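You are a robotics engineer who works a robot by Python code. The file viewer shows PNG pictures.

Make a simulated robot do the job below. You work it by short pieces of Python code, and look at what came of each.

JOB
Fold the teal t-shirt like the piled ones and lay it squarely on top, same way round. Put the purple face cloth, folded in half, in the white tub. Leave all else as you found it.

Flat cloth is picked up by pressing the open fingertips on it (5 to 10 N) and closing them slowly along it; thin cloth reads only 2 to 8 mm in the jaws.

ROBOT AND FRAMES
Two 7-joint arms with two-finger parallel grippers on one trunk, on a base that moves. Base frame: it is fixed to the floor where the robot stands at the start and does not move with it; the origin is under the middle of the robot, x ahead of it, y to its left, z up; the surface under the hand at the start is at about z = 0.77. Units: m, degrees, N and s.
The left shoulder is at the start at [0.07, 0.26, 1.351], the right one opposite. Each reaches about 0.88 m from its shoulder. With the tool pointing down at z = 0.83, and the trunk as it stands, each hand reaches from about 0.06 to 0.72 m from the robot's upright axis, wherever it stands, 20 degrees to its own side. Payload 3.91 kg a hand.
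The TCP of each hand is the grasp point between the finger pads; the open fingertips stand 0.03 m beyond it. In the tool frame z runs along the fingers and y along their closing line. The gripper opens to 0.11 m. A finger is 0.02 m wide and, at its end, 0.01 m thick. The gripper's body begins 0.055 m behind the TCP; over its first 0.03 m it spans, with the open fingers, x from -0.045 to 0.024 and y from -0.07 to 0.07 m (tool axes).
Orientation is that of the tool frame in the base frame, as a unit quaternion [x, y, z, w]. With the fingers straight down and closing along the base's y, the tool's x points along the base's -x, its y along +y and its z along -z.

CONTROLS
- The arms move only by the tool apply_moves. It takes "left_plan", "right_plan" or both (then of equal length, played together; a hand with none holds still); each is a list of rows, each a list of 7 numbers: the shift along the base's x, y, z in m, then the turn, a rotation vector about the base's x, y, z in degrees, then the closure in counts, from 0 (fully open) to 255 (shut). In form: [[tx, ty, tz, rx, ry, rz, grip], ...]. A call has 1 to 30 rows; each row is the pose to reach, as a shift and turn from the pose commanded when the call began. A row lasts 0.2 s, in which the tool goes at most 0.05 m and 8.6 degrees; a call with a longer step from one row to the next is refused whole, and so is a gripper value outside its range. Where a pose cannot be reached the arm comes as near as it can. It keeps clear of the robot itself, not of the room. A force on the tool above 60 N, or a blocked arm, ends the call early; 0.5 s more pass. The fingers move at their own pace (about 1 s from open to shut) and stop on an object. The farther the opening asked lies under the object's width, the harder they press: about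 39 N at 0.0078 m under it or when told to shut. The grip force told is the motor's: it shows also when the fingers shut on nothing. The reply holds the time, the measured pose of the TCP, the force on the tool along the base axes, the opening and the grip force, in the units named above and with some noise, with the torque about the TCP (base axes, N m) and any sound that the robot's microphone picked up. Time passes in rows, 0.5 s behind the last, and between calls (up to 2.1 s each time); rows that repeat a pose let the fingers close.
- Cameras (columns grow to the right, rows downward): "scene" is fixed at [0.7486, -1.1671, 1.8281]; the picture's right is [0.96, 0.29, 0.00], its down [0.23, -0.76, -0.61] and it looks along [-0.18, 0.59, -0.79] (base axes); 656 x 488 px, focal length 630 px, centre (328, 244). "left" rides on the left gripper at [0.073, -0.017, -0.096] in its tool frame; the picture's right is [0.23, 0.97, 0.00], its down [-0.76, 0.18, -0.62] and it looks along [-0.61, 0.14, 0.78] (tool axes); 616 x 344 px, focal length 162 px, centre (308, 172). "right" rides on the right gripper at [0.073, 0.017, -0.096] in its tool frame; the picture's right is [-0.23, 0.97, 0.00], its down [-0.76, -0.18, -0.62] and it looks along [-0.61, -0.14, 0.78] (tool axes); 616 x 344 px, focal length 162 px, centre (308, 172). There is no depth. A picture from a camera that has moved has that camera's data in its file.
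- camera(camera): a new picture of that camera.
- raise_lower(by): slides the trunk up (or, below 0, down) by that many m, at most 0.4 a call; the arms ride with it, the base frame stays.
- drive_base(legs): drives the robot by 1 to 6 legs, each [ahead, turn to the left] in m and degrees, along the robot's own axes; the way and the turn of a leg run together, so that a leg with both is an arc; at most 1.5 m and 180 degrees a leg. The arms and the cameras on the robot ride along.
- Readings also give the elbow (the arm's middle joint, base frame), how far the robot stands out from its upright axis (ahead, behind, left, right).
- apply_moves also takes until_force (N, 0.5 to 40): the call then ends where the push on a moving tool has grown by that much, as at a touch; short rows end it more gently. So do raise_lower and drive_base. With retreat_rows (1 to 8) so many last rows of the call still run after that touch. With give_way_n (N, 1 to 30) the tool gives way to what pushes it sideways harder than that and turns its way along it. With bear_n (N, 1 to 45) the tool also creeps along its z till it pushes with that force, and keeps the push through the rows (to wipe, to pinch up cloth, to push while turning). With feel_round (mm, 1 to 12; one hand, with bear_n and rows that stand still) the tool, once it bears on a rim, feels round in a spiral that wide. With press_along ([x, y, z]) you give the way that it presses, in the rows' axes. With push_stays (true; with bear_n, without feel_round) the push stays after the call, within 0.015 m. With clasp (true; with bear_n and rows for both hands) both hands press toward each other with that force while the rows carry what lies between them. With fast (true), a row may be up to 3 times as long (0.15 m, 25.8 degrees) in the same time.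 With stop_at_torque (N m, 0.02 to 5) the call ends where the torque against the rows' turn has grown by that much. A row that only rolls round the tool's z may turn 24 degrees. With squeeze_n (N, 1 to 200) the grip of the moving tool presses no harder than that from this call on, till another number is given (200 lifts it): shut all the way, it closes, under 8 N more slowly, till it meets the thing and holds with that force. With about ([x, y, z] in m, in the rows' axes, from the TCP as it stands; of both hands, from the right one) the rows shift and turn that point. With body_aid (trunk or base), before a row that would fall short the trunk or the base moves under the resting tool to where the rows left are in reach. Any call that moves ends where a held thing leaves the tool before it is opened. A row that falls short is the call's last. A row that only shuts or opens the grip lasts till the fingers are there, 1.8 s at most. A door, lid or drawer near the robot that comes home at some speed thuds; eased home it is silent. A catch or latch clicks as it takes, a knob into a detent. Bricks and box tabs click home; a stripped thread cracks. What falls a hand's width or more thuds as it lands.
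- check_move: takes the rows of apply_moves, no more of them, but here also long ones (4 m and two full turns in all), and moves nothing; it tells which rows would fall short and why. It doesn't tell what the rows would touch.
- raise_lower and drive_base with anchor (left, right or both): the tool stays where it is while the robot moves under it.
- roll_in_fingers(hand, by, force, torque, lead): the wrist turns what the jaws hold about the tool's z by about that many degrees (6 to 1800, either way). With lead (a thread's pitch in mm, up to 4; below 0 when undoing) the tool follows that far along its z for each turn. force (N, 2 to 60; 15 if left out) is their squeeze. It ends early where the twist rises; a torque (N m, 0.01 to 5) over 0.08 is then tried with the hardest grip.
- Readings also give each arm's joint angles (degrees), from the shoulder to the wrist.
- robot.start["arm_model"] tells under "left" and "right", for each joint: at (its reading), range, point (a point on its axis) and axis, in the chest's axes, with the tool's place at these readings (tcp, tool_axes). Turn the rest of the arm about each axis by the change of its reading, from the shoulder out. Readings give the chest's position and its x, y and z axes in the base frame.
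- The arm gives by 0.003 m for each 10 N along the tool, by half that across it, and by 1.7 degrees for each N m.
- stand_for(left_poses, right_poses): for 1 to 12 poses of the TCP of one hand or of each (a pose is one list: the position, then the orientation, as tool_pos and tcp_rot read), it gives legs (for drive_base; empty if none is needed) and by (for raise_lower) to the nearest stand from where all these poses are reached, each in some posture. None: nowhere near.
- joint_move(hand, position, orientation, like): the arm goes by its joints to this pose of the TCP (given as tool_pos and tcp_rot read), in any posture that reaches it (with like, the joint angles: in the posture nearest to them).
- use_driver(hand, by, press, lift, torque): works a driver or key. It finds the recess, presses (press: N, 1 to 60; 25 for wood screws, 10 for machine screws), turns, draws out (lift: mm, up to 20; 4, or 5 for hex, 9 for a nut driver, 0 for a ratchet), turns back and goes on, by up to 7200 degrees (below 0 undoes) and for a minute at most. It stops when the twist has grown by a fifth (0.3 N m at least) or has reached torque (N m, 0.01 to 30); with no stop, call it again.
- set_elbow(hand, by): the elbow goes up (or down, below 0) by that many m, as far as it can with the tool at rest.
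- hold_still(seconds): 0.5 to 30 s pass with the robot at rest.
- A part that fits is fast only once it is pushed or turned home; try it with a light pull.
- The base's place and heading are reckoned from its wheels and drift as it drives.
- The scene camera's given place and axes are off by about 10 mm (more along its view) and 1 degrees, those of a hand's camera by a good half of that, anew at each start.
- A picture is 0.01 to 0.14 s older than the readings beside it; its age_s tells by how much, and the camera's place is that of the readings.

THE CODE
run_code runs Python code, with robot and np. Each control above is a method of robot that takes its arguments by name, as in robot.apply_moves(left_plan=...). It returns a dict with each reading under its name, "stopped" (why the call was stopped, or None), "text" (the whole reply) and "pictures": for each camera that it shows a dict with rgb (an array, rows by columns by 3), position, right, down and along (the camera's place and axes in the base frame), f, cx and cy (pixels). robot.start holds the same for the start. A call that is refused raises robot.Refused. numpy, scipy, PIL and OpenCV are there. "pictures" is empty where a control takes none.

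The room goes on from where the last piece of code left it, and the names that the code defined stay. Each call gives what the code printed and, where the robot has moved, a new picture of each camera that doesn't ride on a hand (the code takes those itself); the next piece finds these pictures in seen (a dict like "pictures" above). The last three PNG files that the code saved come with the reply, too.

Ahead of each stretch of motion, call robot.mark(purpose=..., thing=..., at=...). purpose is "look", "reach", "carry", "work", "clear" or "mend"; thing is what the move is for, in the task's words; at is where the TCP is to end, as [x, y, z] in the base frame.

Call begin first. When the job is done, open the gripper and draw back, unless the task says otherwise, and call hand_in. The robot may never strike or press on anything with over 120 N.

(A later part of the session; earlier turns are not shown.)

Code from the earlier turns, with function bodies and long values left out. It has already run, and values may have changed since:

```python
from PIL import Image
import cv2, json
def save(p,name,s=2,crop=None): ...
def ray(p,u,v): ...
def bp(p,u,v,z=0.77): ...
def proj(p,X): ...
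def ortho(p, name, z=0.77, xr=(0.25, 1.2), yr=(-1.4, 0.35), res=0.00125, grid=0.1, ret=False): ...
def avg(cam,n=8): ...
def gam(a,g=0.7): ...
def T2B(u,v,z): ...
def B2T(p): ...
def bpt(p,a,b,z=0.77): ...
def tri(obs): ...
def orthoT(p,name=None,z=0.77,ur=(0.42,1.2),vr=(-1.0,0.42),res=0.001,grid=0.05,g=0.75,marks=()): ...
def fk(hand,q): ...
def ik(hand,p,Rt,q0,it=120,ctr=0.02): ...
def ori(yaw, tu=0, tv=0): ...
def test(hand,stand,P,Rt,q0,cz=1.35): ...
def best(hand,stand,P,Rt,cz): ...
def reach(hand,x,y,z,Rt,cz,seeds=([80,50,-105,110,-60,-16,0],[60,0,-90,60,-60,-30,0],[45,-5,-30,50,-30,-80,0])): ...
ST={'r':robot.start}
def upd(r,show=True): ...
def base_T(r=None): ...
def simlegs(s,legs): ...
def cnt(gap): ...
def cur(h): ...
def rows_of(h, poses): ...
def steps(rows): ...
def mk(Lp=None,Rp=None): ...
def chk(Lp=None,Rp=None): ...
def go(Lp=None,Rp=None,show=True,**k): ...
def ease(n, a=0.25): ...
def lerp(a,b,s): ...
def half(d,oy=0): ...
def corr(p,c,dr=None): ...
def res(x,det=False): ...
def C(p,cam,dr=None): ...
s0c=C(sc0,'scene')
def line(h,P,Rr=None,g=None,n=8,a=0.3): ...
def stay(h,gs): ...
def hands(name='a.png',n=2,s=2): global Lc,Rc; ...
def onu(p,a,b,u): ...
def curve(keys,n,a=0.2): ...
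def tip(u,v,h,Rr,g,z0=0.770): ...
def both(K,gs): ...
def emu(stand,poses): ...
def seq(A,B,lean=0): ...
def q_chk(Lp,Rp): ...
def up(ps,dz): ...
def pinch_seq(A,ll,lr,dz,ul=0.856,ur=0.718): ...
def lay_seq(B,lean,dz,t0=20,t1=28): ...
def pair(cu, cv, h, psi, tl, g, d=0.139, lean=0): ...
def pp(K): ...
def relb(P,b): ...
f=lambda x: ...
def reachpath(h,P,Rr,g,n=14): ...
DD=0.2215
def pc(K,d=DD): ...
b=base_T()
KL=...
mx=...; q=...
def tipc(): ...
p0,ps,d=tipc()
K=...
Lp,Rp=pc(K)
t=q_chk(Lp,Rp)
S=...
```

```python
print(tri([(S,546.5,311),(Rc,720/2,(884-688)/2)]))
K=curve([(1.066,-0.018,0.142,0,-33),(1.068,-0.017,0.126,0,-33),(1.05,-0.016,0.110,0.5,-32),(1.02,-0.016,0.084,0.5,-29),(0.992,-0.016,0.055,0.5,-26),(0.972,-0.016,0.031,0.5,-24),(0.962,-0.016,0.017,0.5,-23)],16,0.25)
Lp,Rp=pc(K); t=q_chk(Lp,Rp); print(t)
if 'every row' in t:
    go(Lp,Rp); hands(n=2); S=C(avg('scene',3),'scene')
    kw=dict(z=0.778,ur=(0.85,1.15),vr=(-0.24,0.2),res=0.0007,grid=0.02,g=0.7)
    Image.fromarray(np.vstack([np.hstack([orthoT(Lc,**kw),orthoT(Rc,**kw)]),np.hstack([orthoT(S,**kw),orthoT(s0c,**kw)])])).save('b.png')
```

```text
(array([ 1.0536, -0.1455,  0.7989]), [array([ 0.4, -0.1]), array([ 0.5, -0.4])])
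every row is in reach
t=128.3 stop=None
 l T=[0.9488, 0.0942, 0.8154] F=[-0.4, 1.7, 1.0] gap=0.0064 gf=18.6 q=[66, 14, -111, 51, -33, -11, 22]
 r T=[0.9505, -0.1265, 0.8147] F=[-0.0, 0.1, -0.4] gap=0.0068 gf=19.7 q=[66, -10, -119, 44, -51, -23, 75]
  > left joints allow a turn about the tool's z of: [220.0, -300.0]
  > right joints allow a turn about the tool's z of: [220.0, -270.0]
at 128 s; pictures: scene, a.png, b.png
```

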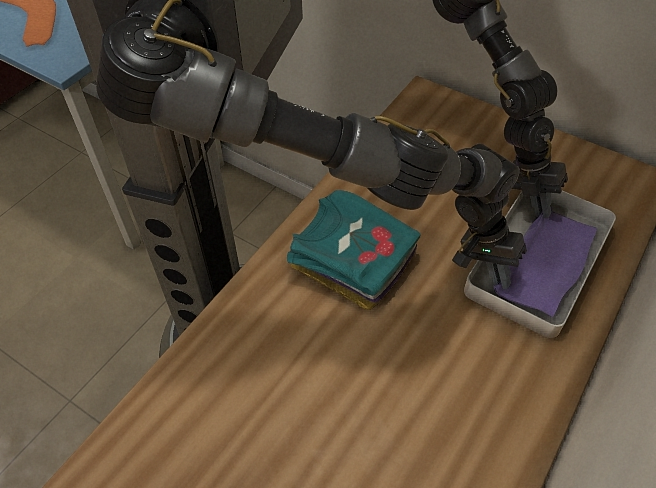

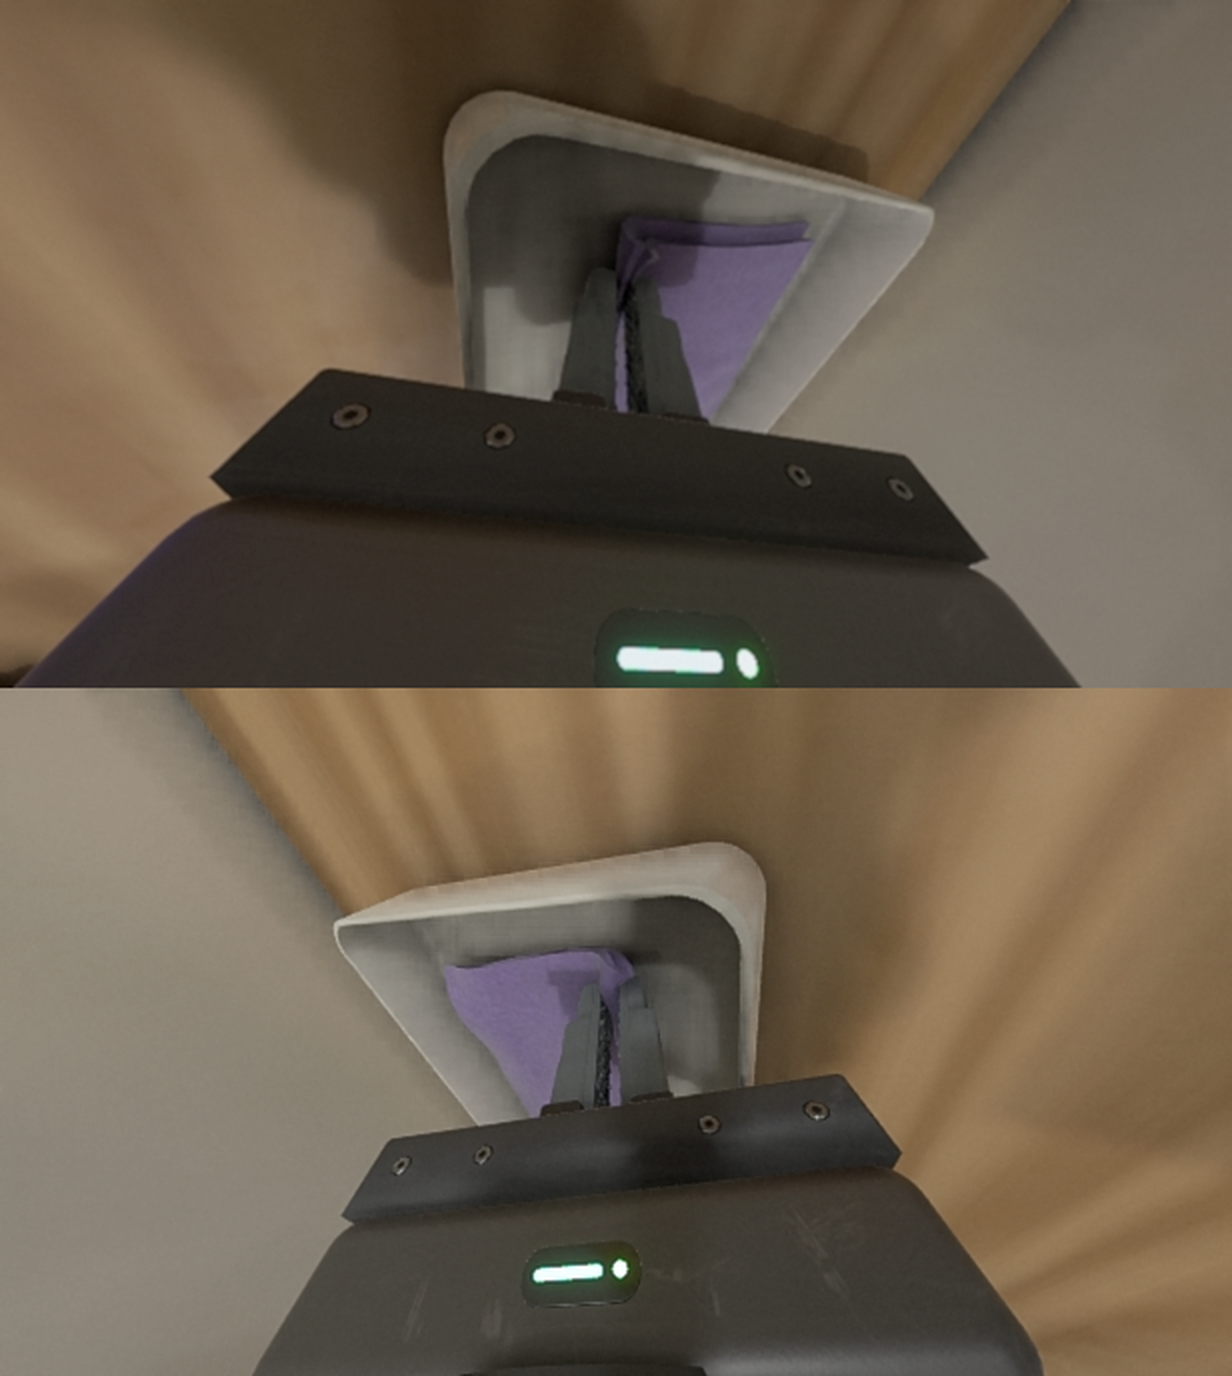

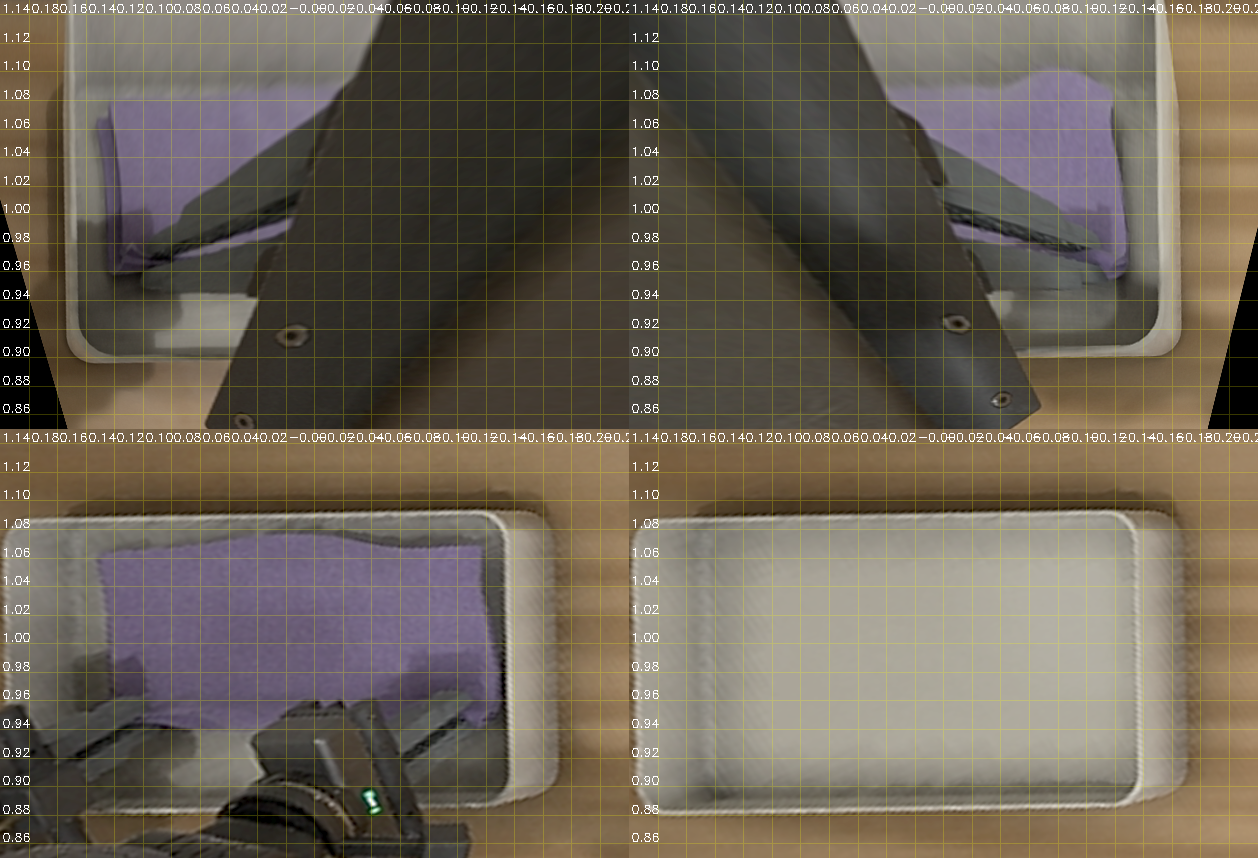

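```python
hands(n=6); S=C(avg('scene',8),'scene')
save(gam(Rc['rgb'],0.55),'a.png',10,(205,115,335,225)); save(gam(Lc['rgb'],0.55),'b.png',10,(295,95,425,220)); save(gam(S['rgb'],0.55),'c.png',9,(480,200,620,335))
```

```text
at 128 s; pictures: a.png, b.png, c.png
```

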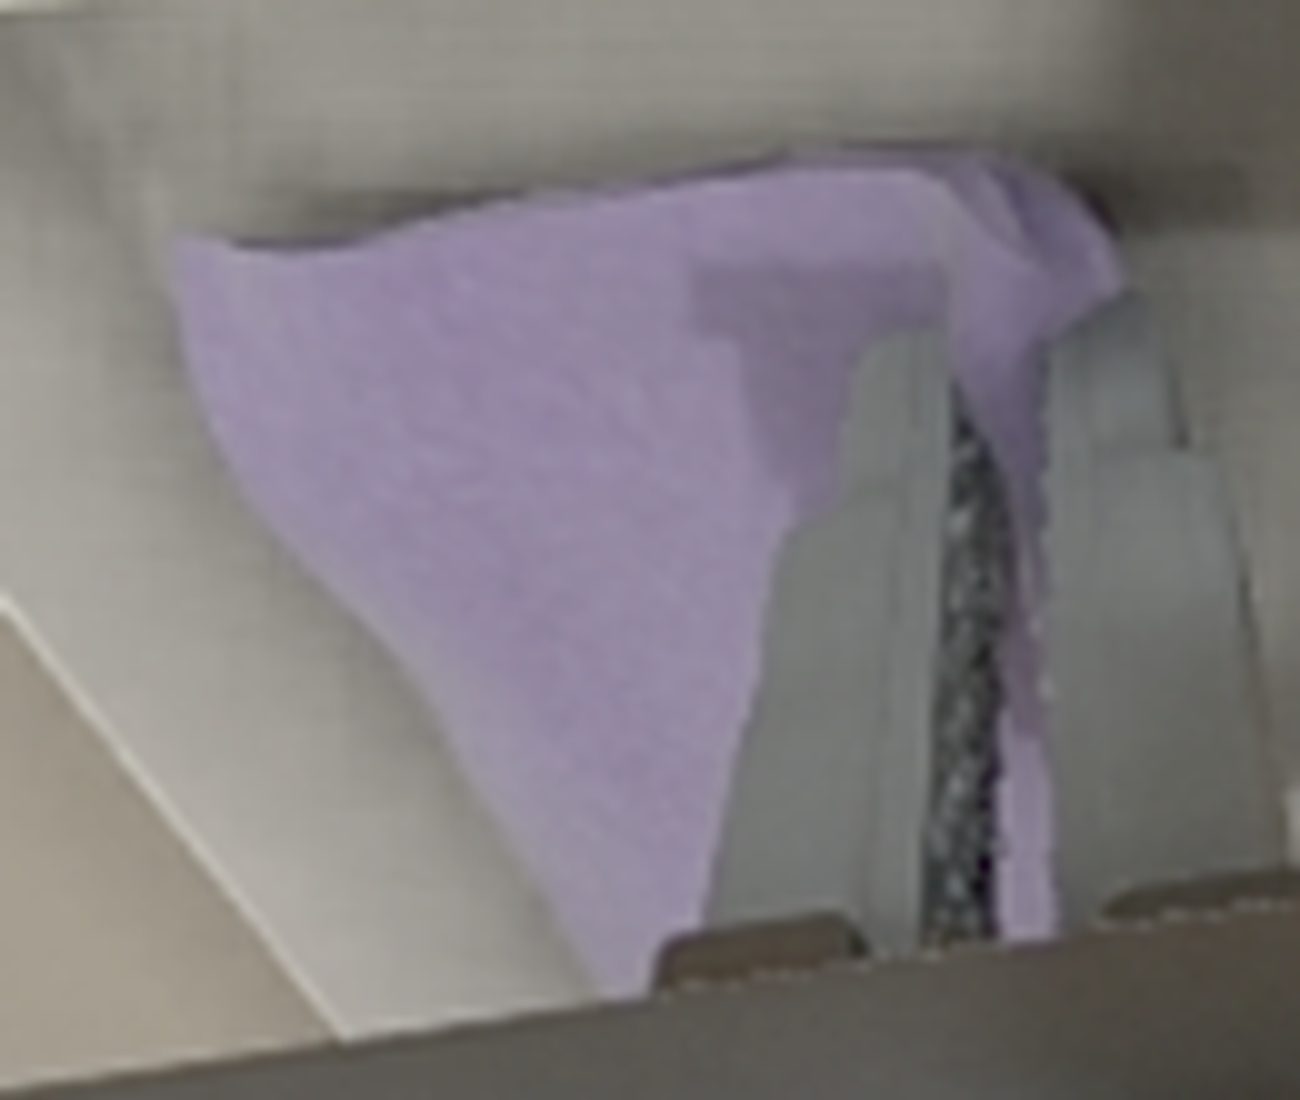

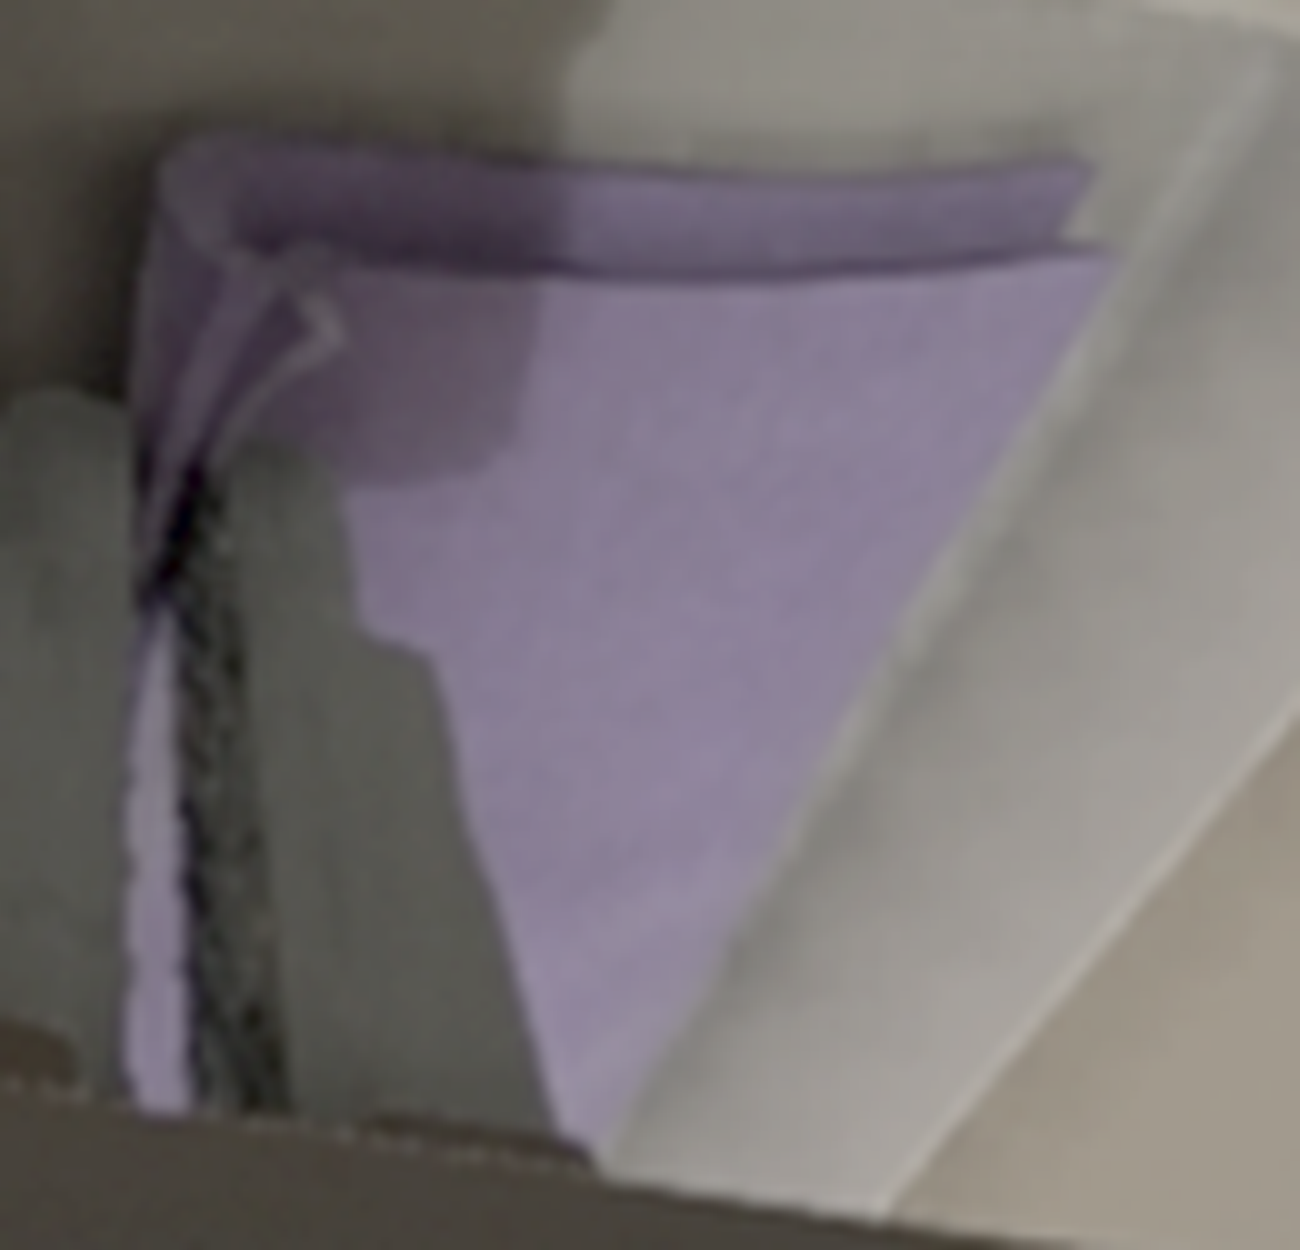

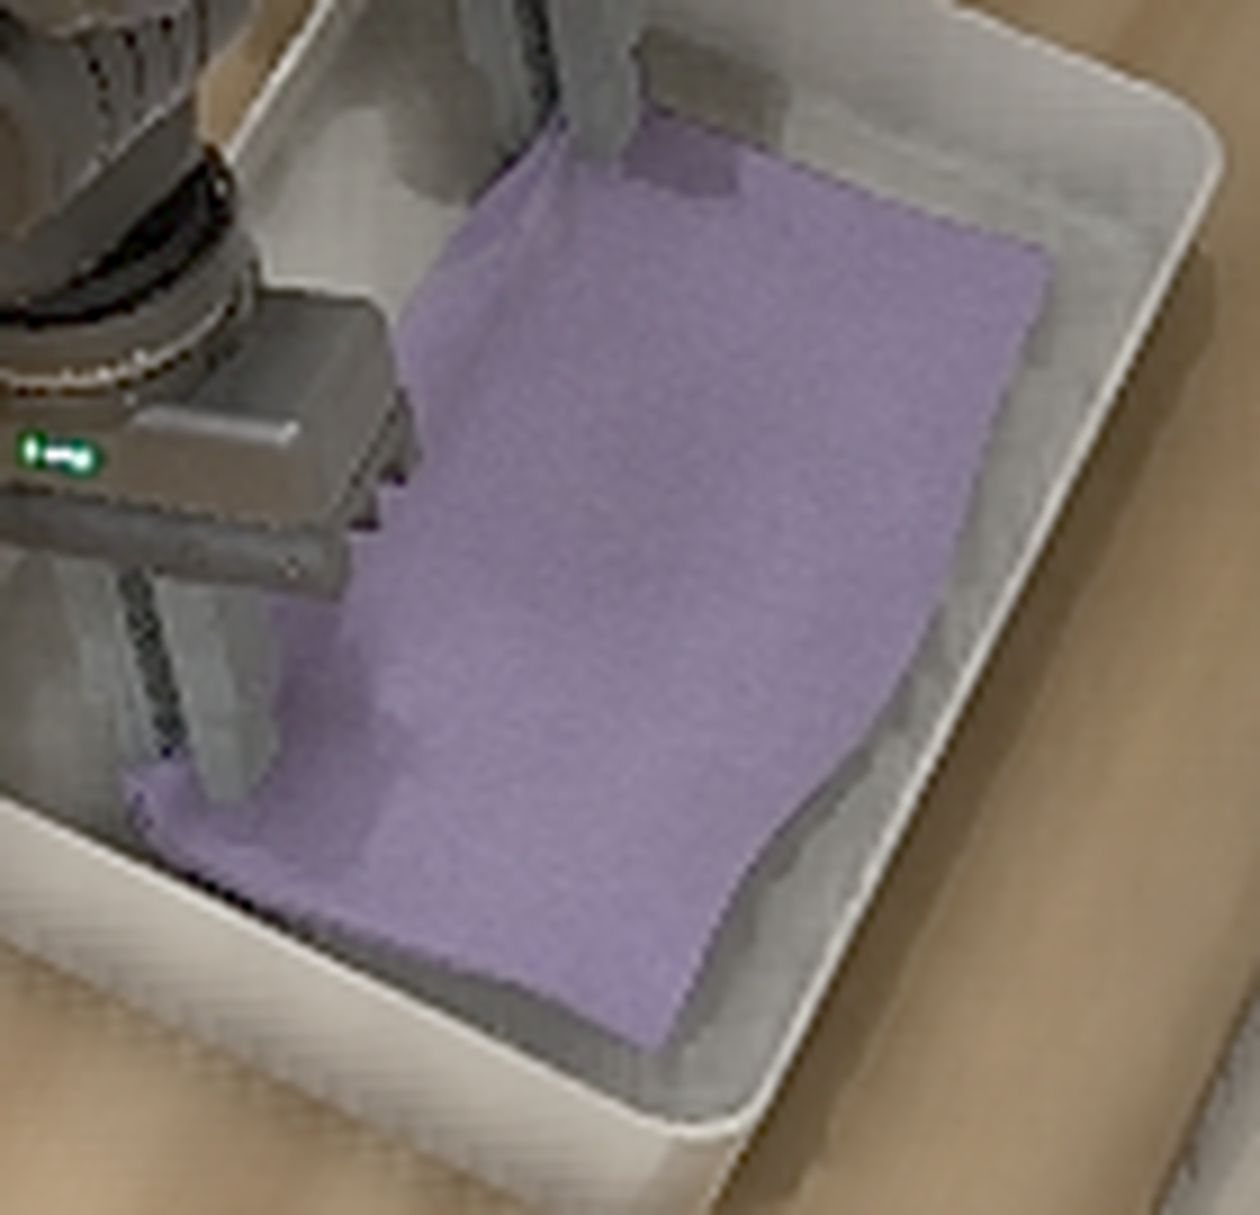

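```python
K=curve([(0.962,-0.016,0.017,0.5,-23),(0.985,-0.016,0.065,0.5,-27),(1.02,-0.016,0.125,0.5,-34),(1.062,-0.016,0.183,0.5,-42),(1.102,-0.016,0.190,0.5,-49),(1.120,-0.016,0.172,0.5,-52),(1.122,-0.016,0.148,0.5,-53)],22,0.25)
Lp,Rp=pc(K); t=q_chk(Lp,Rp); print(t)
K2=curve([(1.122,-0.016,0.148,0.5,-53),(1.07,-0.016,0.138,0.5,-45),(1.03,-0.016,0.112,0.5,-37),(1.0,-0.016,0.075,0.5,-30),(0.975,-0.016,0.04,0.5,-25),(0.958,-0.016,0.017,0.5,-22)],8,0.25)
a,c=pc(K2); print(q_chk(Lp+a,Rp+c))
if 'every row' in t:
    robot.mark(purpose='mend',thing='purple face cloth',at=T2B(0.947,0.094,0.815).tolist())
    go(Lp,Rp); hands(n=1); S=C(avg('scene',3),'scene'); save(gam(S['rgb'],0.55),'c.png',6,(480,150,656,350))
```

```text
every row is in reach
every row is in reach
t=134.0 stop=None
 l T=[1.0975, 0.0948, 0.9357] F=[-2.1, 2.6, 0.7] gap=0.0064 gf=17.7 q=[70, 10, -110, 39, -9, -12, 15]
 r T=[1.0998, -0.128, 0.937] F=[-0.0, 1.8, -0.4] gap=0.0044 gf=39.1 q=[74, -8, -121, 42, -41, -40, 67]
  > left joints allow a turn about the tool's z of: [220.0, -310.0]
  > right joints allow a turn about the tool's z of: [240.0, -260.0]
at 135 s; pictures: scene, a.png, c.png
```

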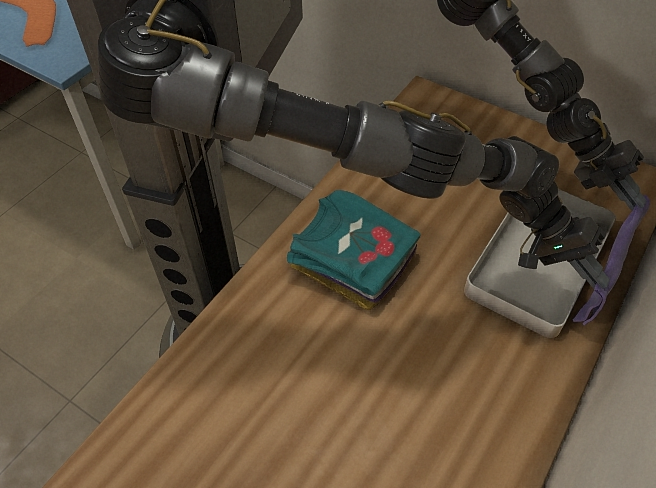

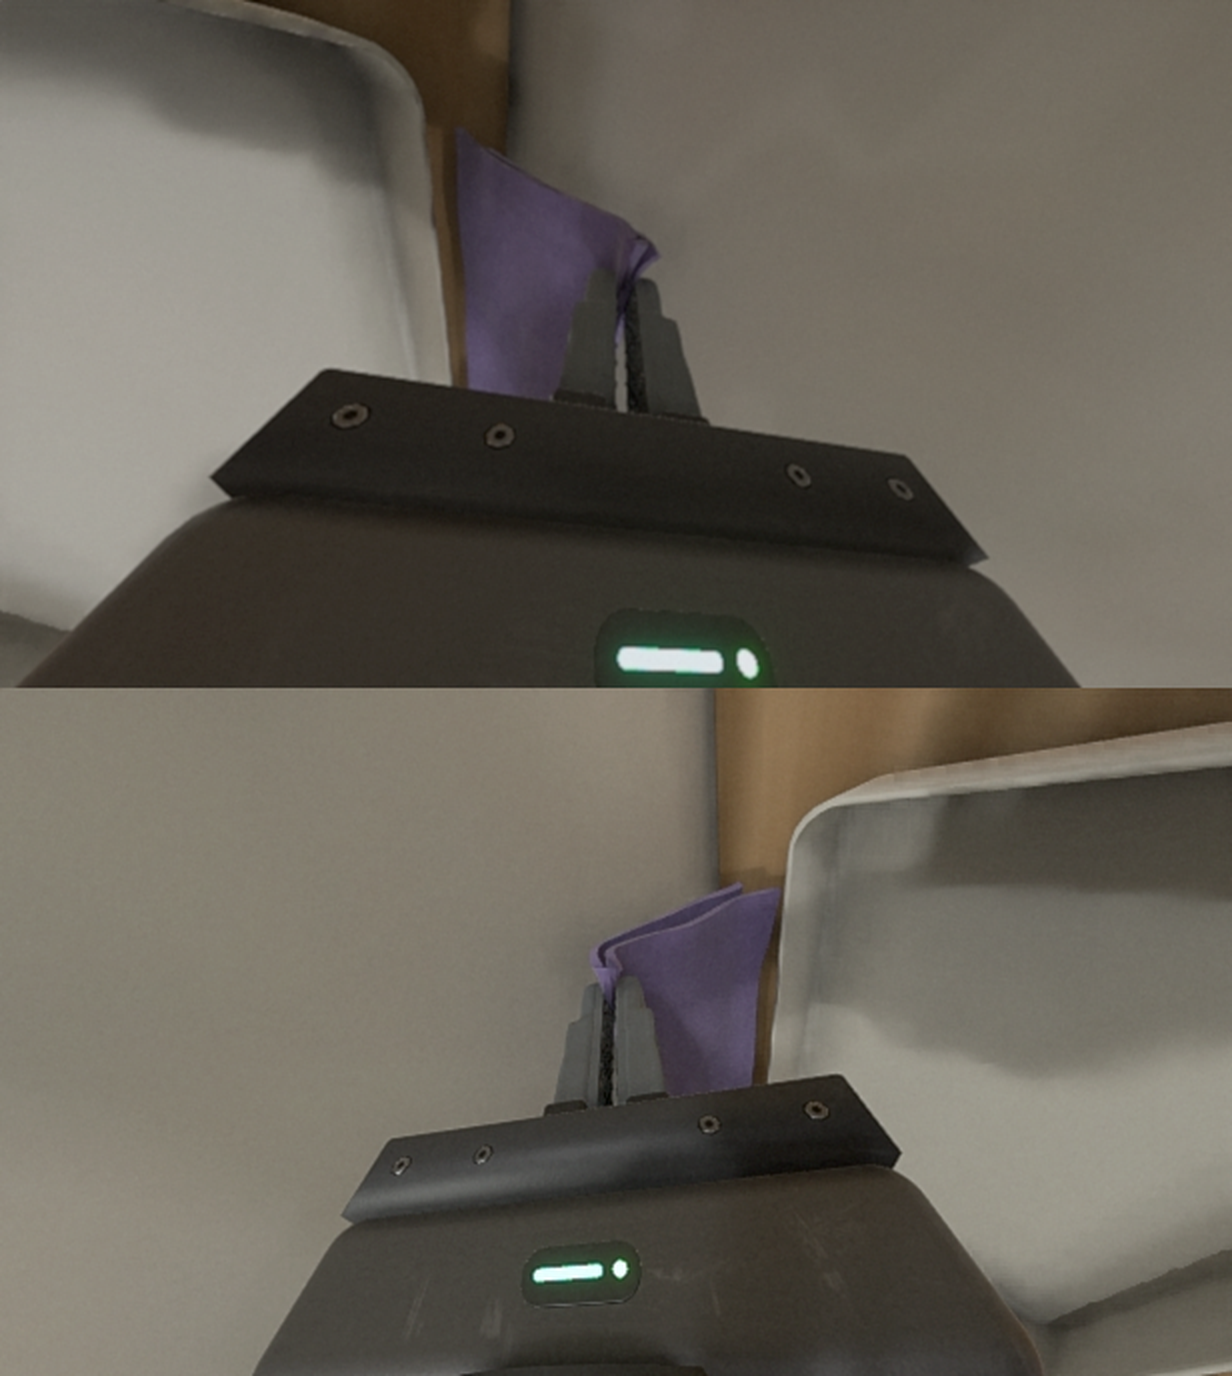

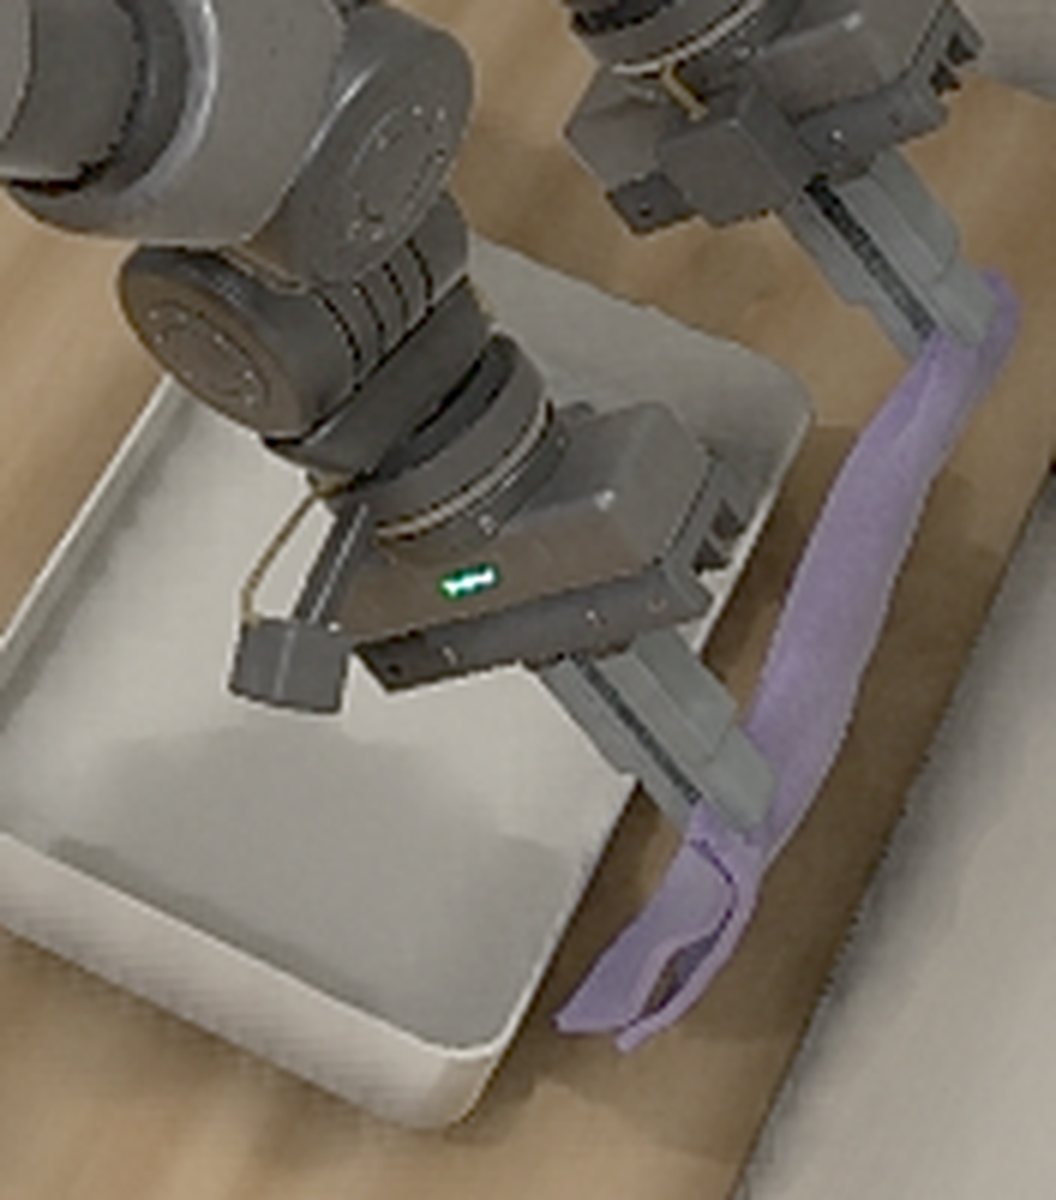

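```python
K2=curve([(1.122,-0.016,0.148,0.5,-53),(1.105,-0.016,0.136,0.5,-51),(1.065,-0.016,0.124,0.5,-45),(1.03,-0.016,0.103,0.5,-38),(1.0,-0.016,0.074,0.5,-31),(0.974,-0.016,0.042,0.5,-25),(0.956,-0.016,0.017,0.5,-21)],22,0.2)
Lp,Rp=pc(K2); t=q_chk(Lp,Rp); print(t)
if 'every row' in t:
    robot.mark(purpose='carry',thing='purple face cloth',at=T2B(0.945,0.094,0.815).tolist())
    go(Lp,Rp); hands(n=4); S=C(avg('scene',6),'scene')
    a=cv2.resize(gam(Rc['rgb'],0.55)[115:225,205:335],None,fx=6,fy=6,interpolation=cv2.INTER_CUBIC); c=cv2.resize(gam(Lc['rgb'],0.55)[100:210,295:425],None,fx=6,fy=6,interpolation=cv2.INTER_CUBIC)
    Image.fromarray(np.hstack([c,a])).save('b.png'); save(gam(S['rgb'],0.55),'c.png',7,(460,175,625,345))
```

```text
every row is in reach
t=140.8 stop=None
 l T=[0.9441, 0.0951, 0.8142] F=[-0.4, 0.2, 0.8] gap=0.0064 gf=18.2 q=[67, 13, -113, 50, -36, -9, 23]
 r T=[0.9458, -0.127, 0.815] F=[-0.1, 1.4, 0.2] gap=0.0042 gf=39.6 q=[64, -8, -109, 44, -53, -27, 68]
  > left joints allow a turn about the tool's z of: [220.0, -300.0]
  > right joints allow a turn about the tool's z of: [220.0, -270.0]
at 141 s; pictures: scene, a.png, b.png, c.png
```

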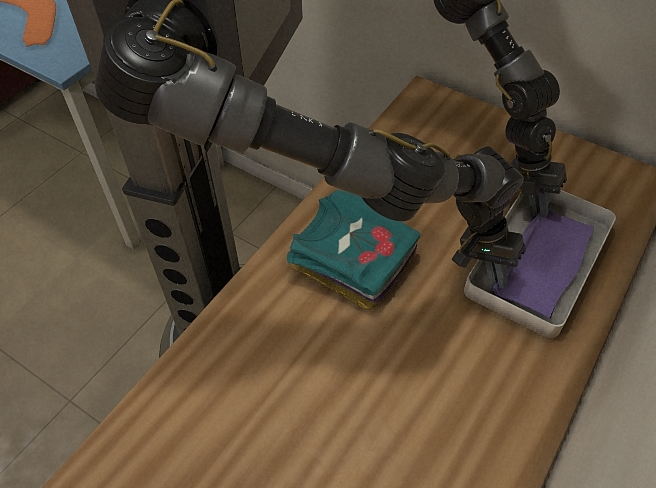

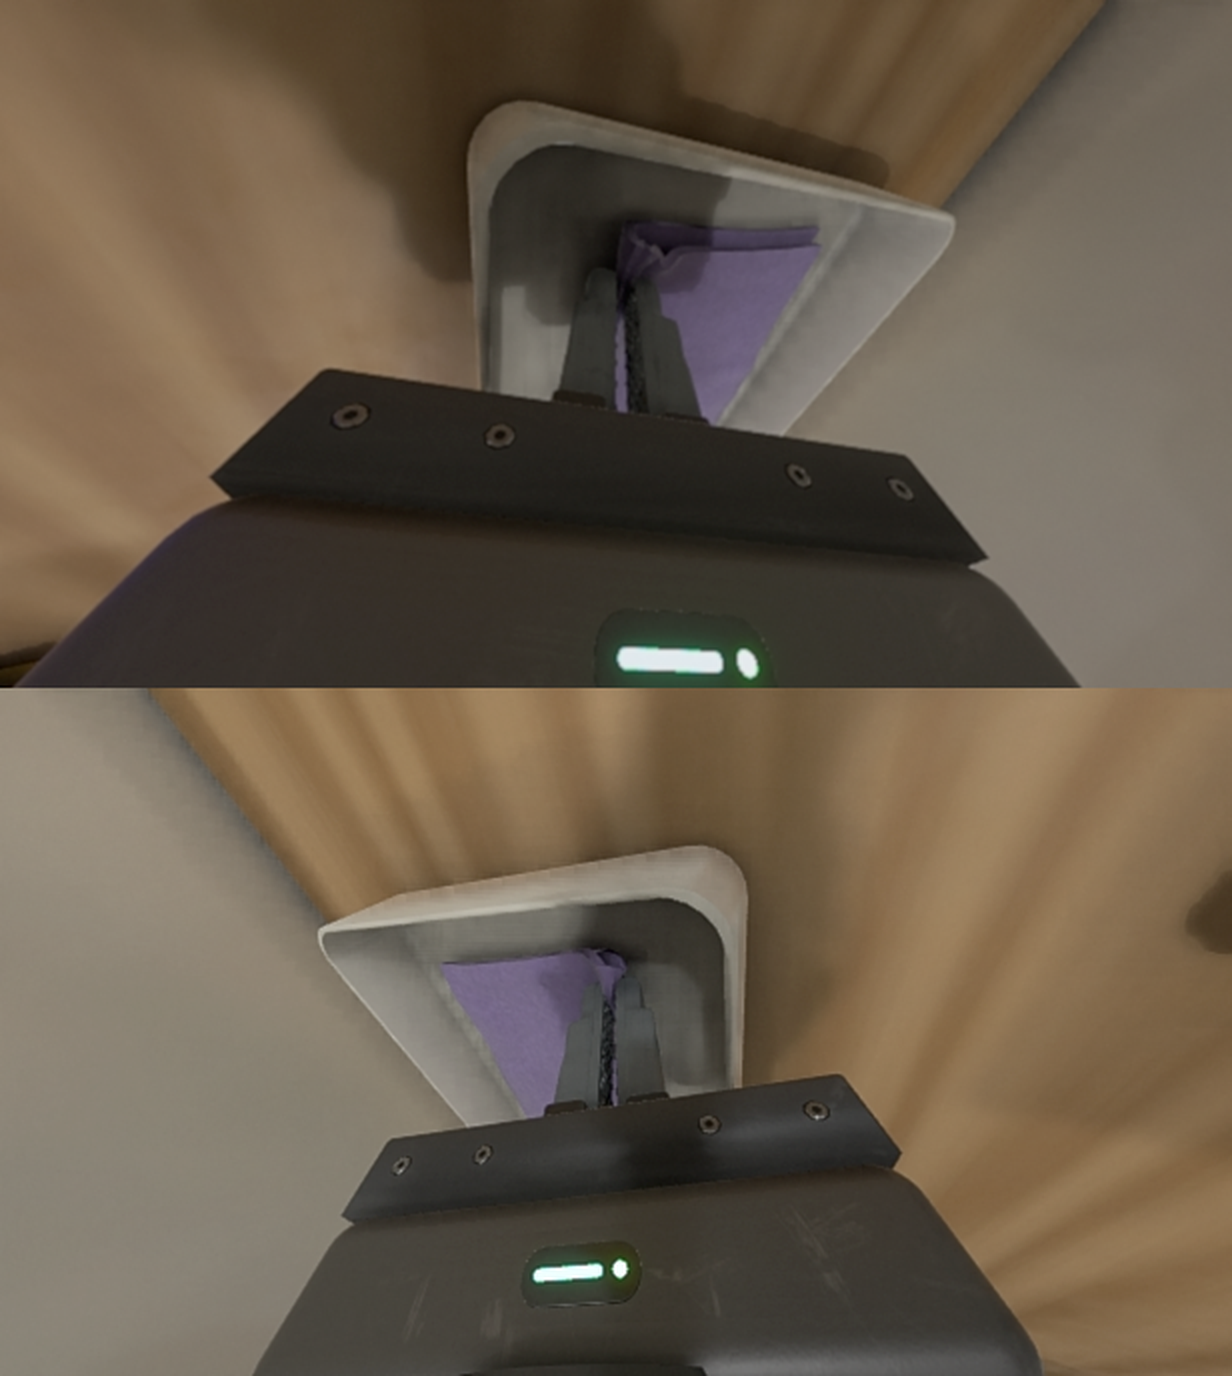

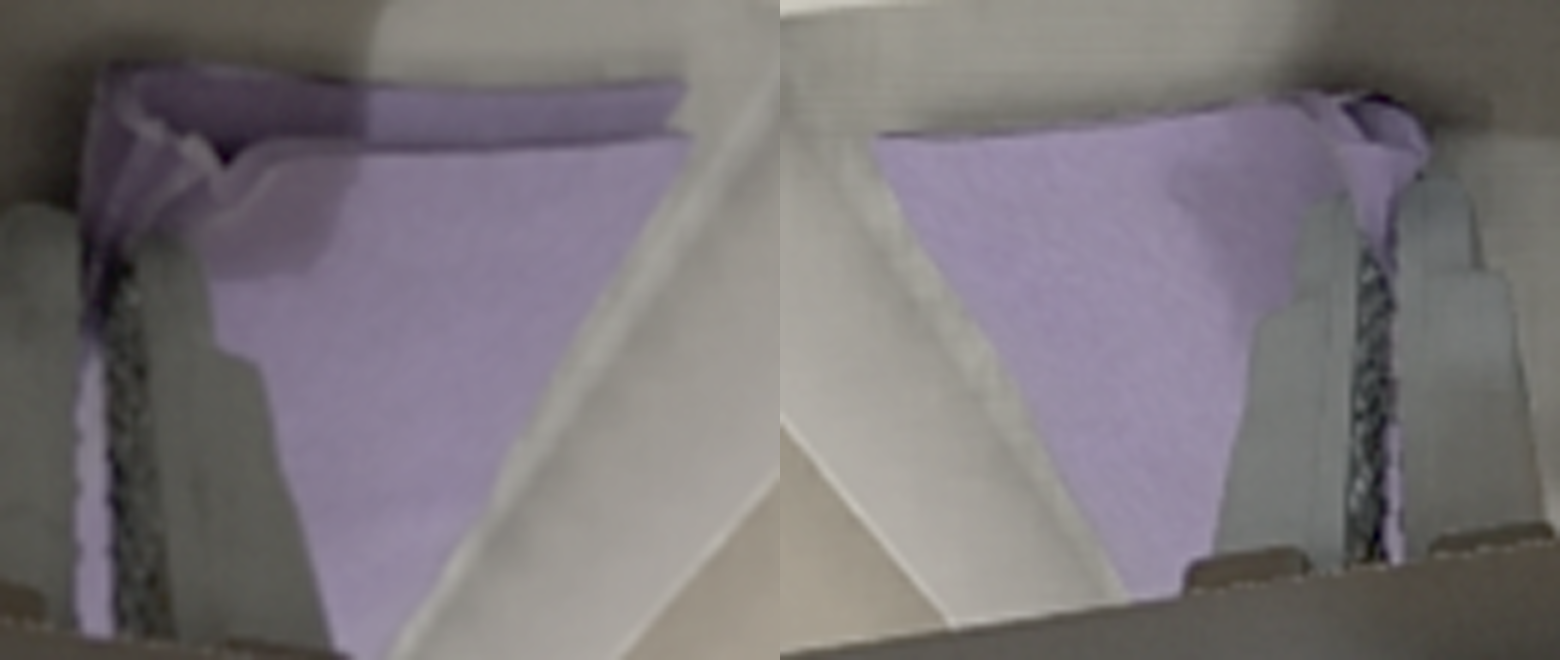

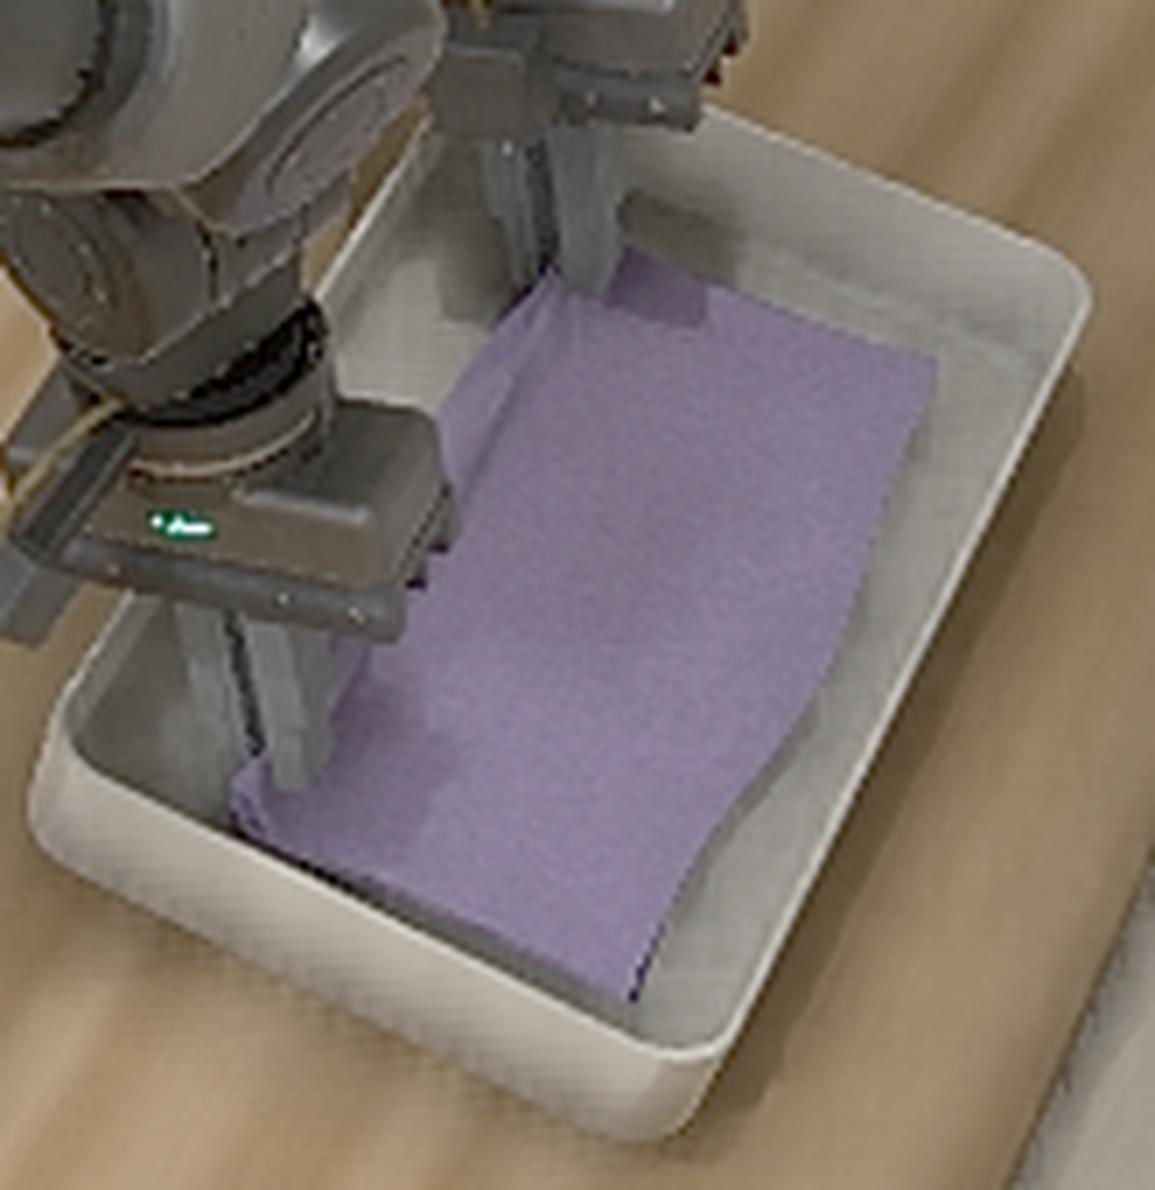

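```python
g=cnt(0.021)
K=[(0.956,-0.016,0.017,0.5,-19,g),(0.956,-0.016,0.017,0.5,-17,g),(0.955,-0.016,0.017,0.5,-15,g),(0.951,-0.016,0.019,0.5,-12,g),(0.947,-0.016,0.024,0.5,-10,g),(0.944,-0.016,0.033,0.5,-9,g),(0.943,-0.016,0.048,0.5,-9,g),(0.943,-0.016,0.068,0.5,-9,g),(0.939,-0.016,0.092,0.5,-9,g),(0.93,-0.016,0.115,0.5,-8,g),(0.918,-0.016,0.135,0.5,-7,g),(0.908,-0.016,0.15,0.5,-6,g),(0.903,-0.016,0.157,0.5,-5,g)]
Lp,Rp=pc(K); t=q_chk(Lp,Rp); print(t)
if 'every row' in t:
    robot.mark(purpose='clear',thing='purple face cloth',at=T2B(0.9,0.094,0.957).tolist())
    go(Lp,Rp); hands(n=4); S=C(avg('scene',6),'scene')
    kw=dict(z=0.778,ur=(0.85,1.15),vr=(-0.24,0.2),res=0.0007,grid=0.02,g=0.7)
    Image.fromarray(np.vstack([np.hstack([orthoT(Lc,**kw),orthoT(Rc,**kw)]),np.hstack([orthoT(S,**kw),orthoT(s0c,**kw)])])).save('b.png')
    save(gam(S['rgb'],0.55),'c.png',7,(460,175,625,345))
```

```text
every row is in reach
t=143.9 stop=None
 l T=[0.8992, 0.0952, 0.957] F=[-0.3, 0.5, -0.1] gap=0.0214 gf=0.0 q=[83, 19, -106, 69, -66, -3, 34]
 r T=[0.9018, -0.1268, 0.9565] F=[0.4, 0.2, -0.8] gap=0.0212 gf=0.1 q=[80, -2, -102, 66, -75, -9, 86]
  > left joints allow a turn about the tool's z of: [230.0, -150.0]
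  > right joints allow a turn about the tool's z of: [90.0, -280.0]
at 144 s; pictures: scene, a.png, b.png, c.png
```

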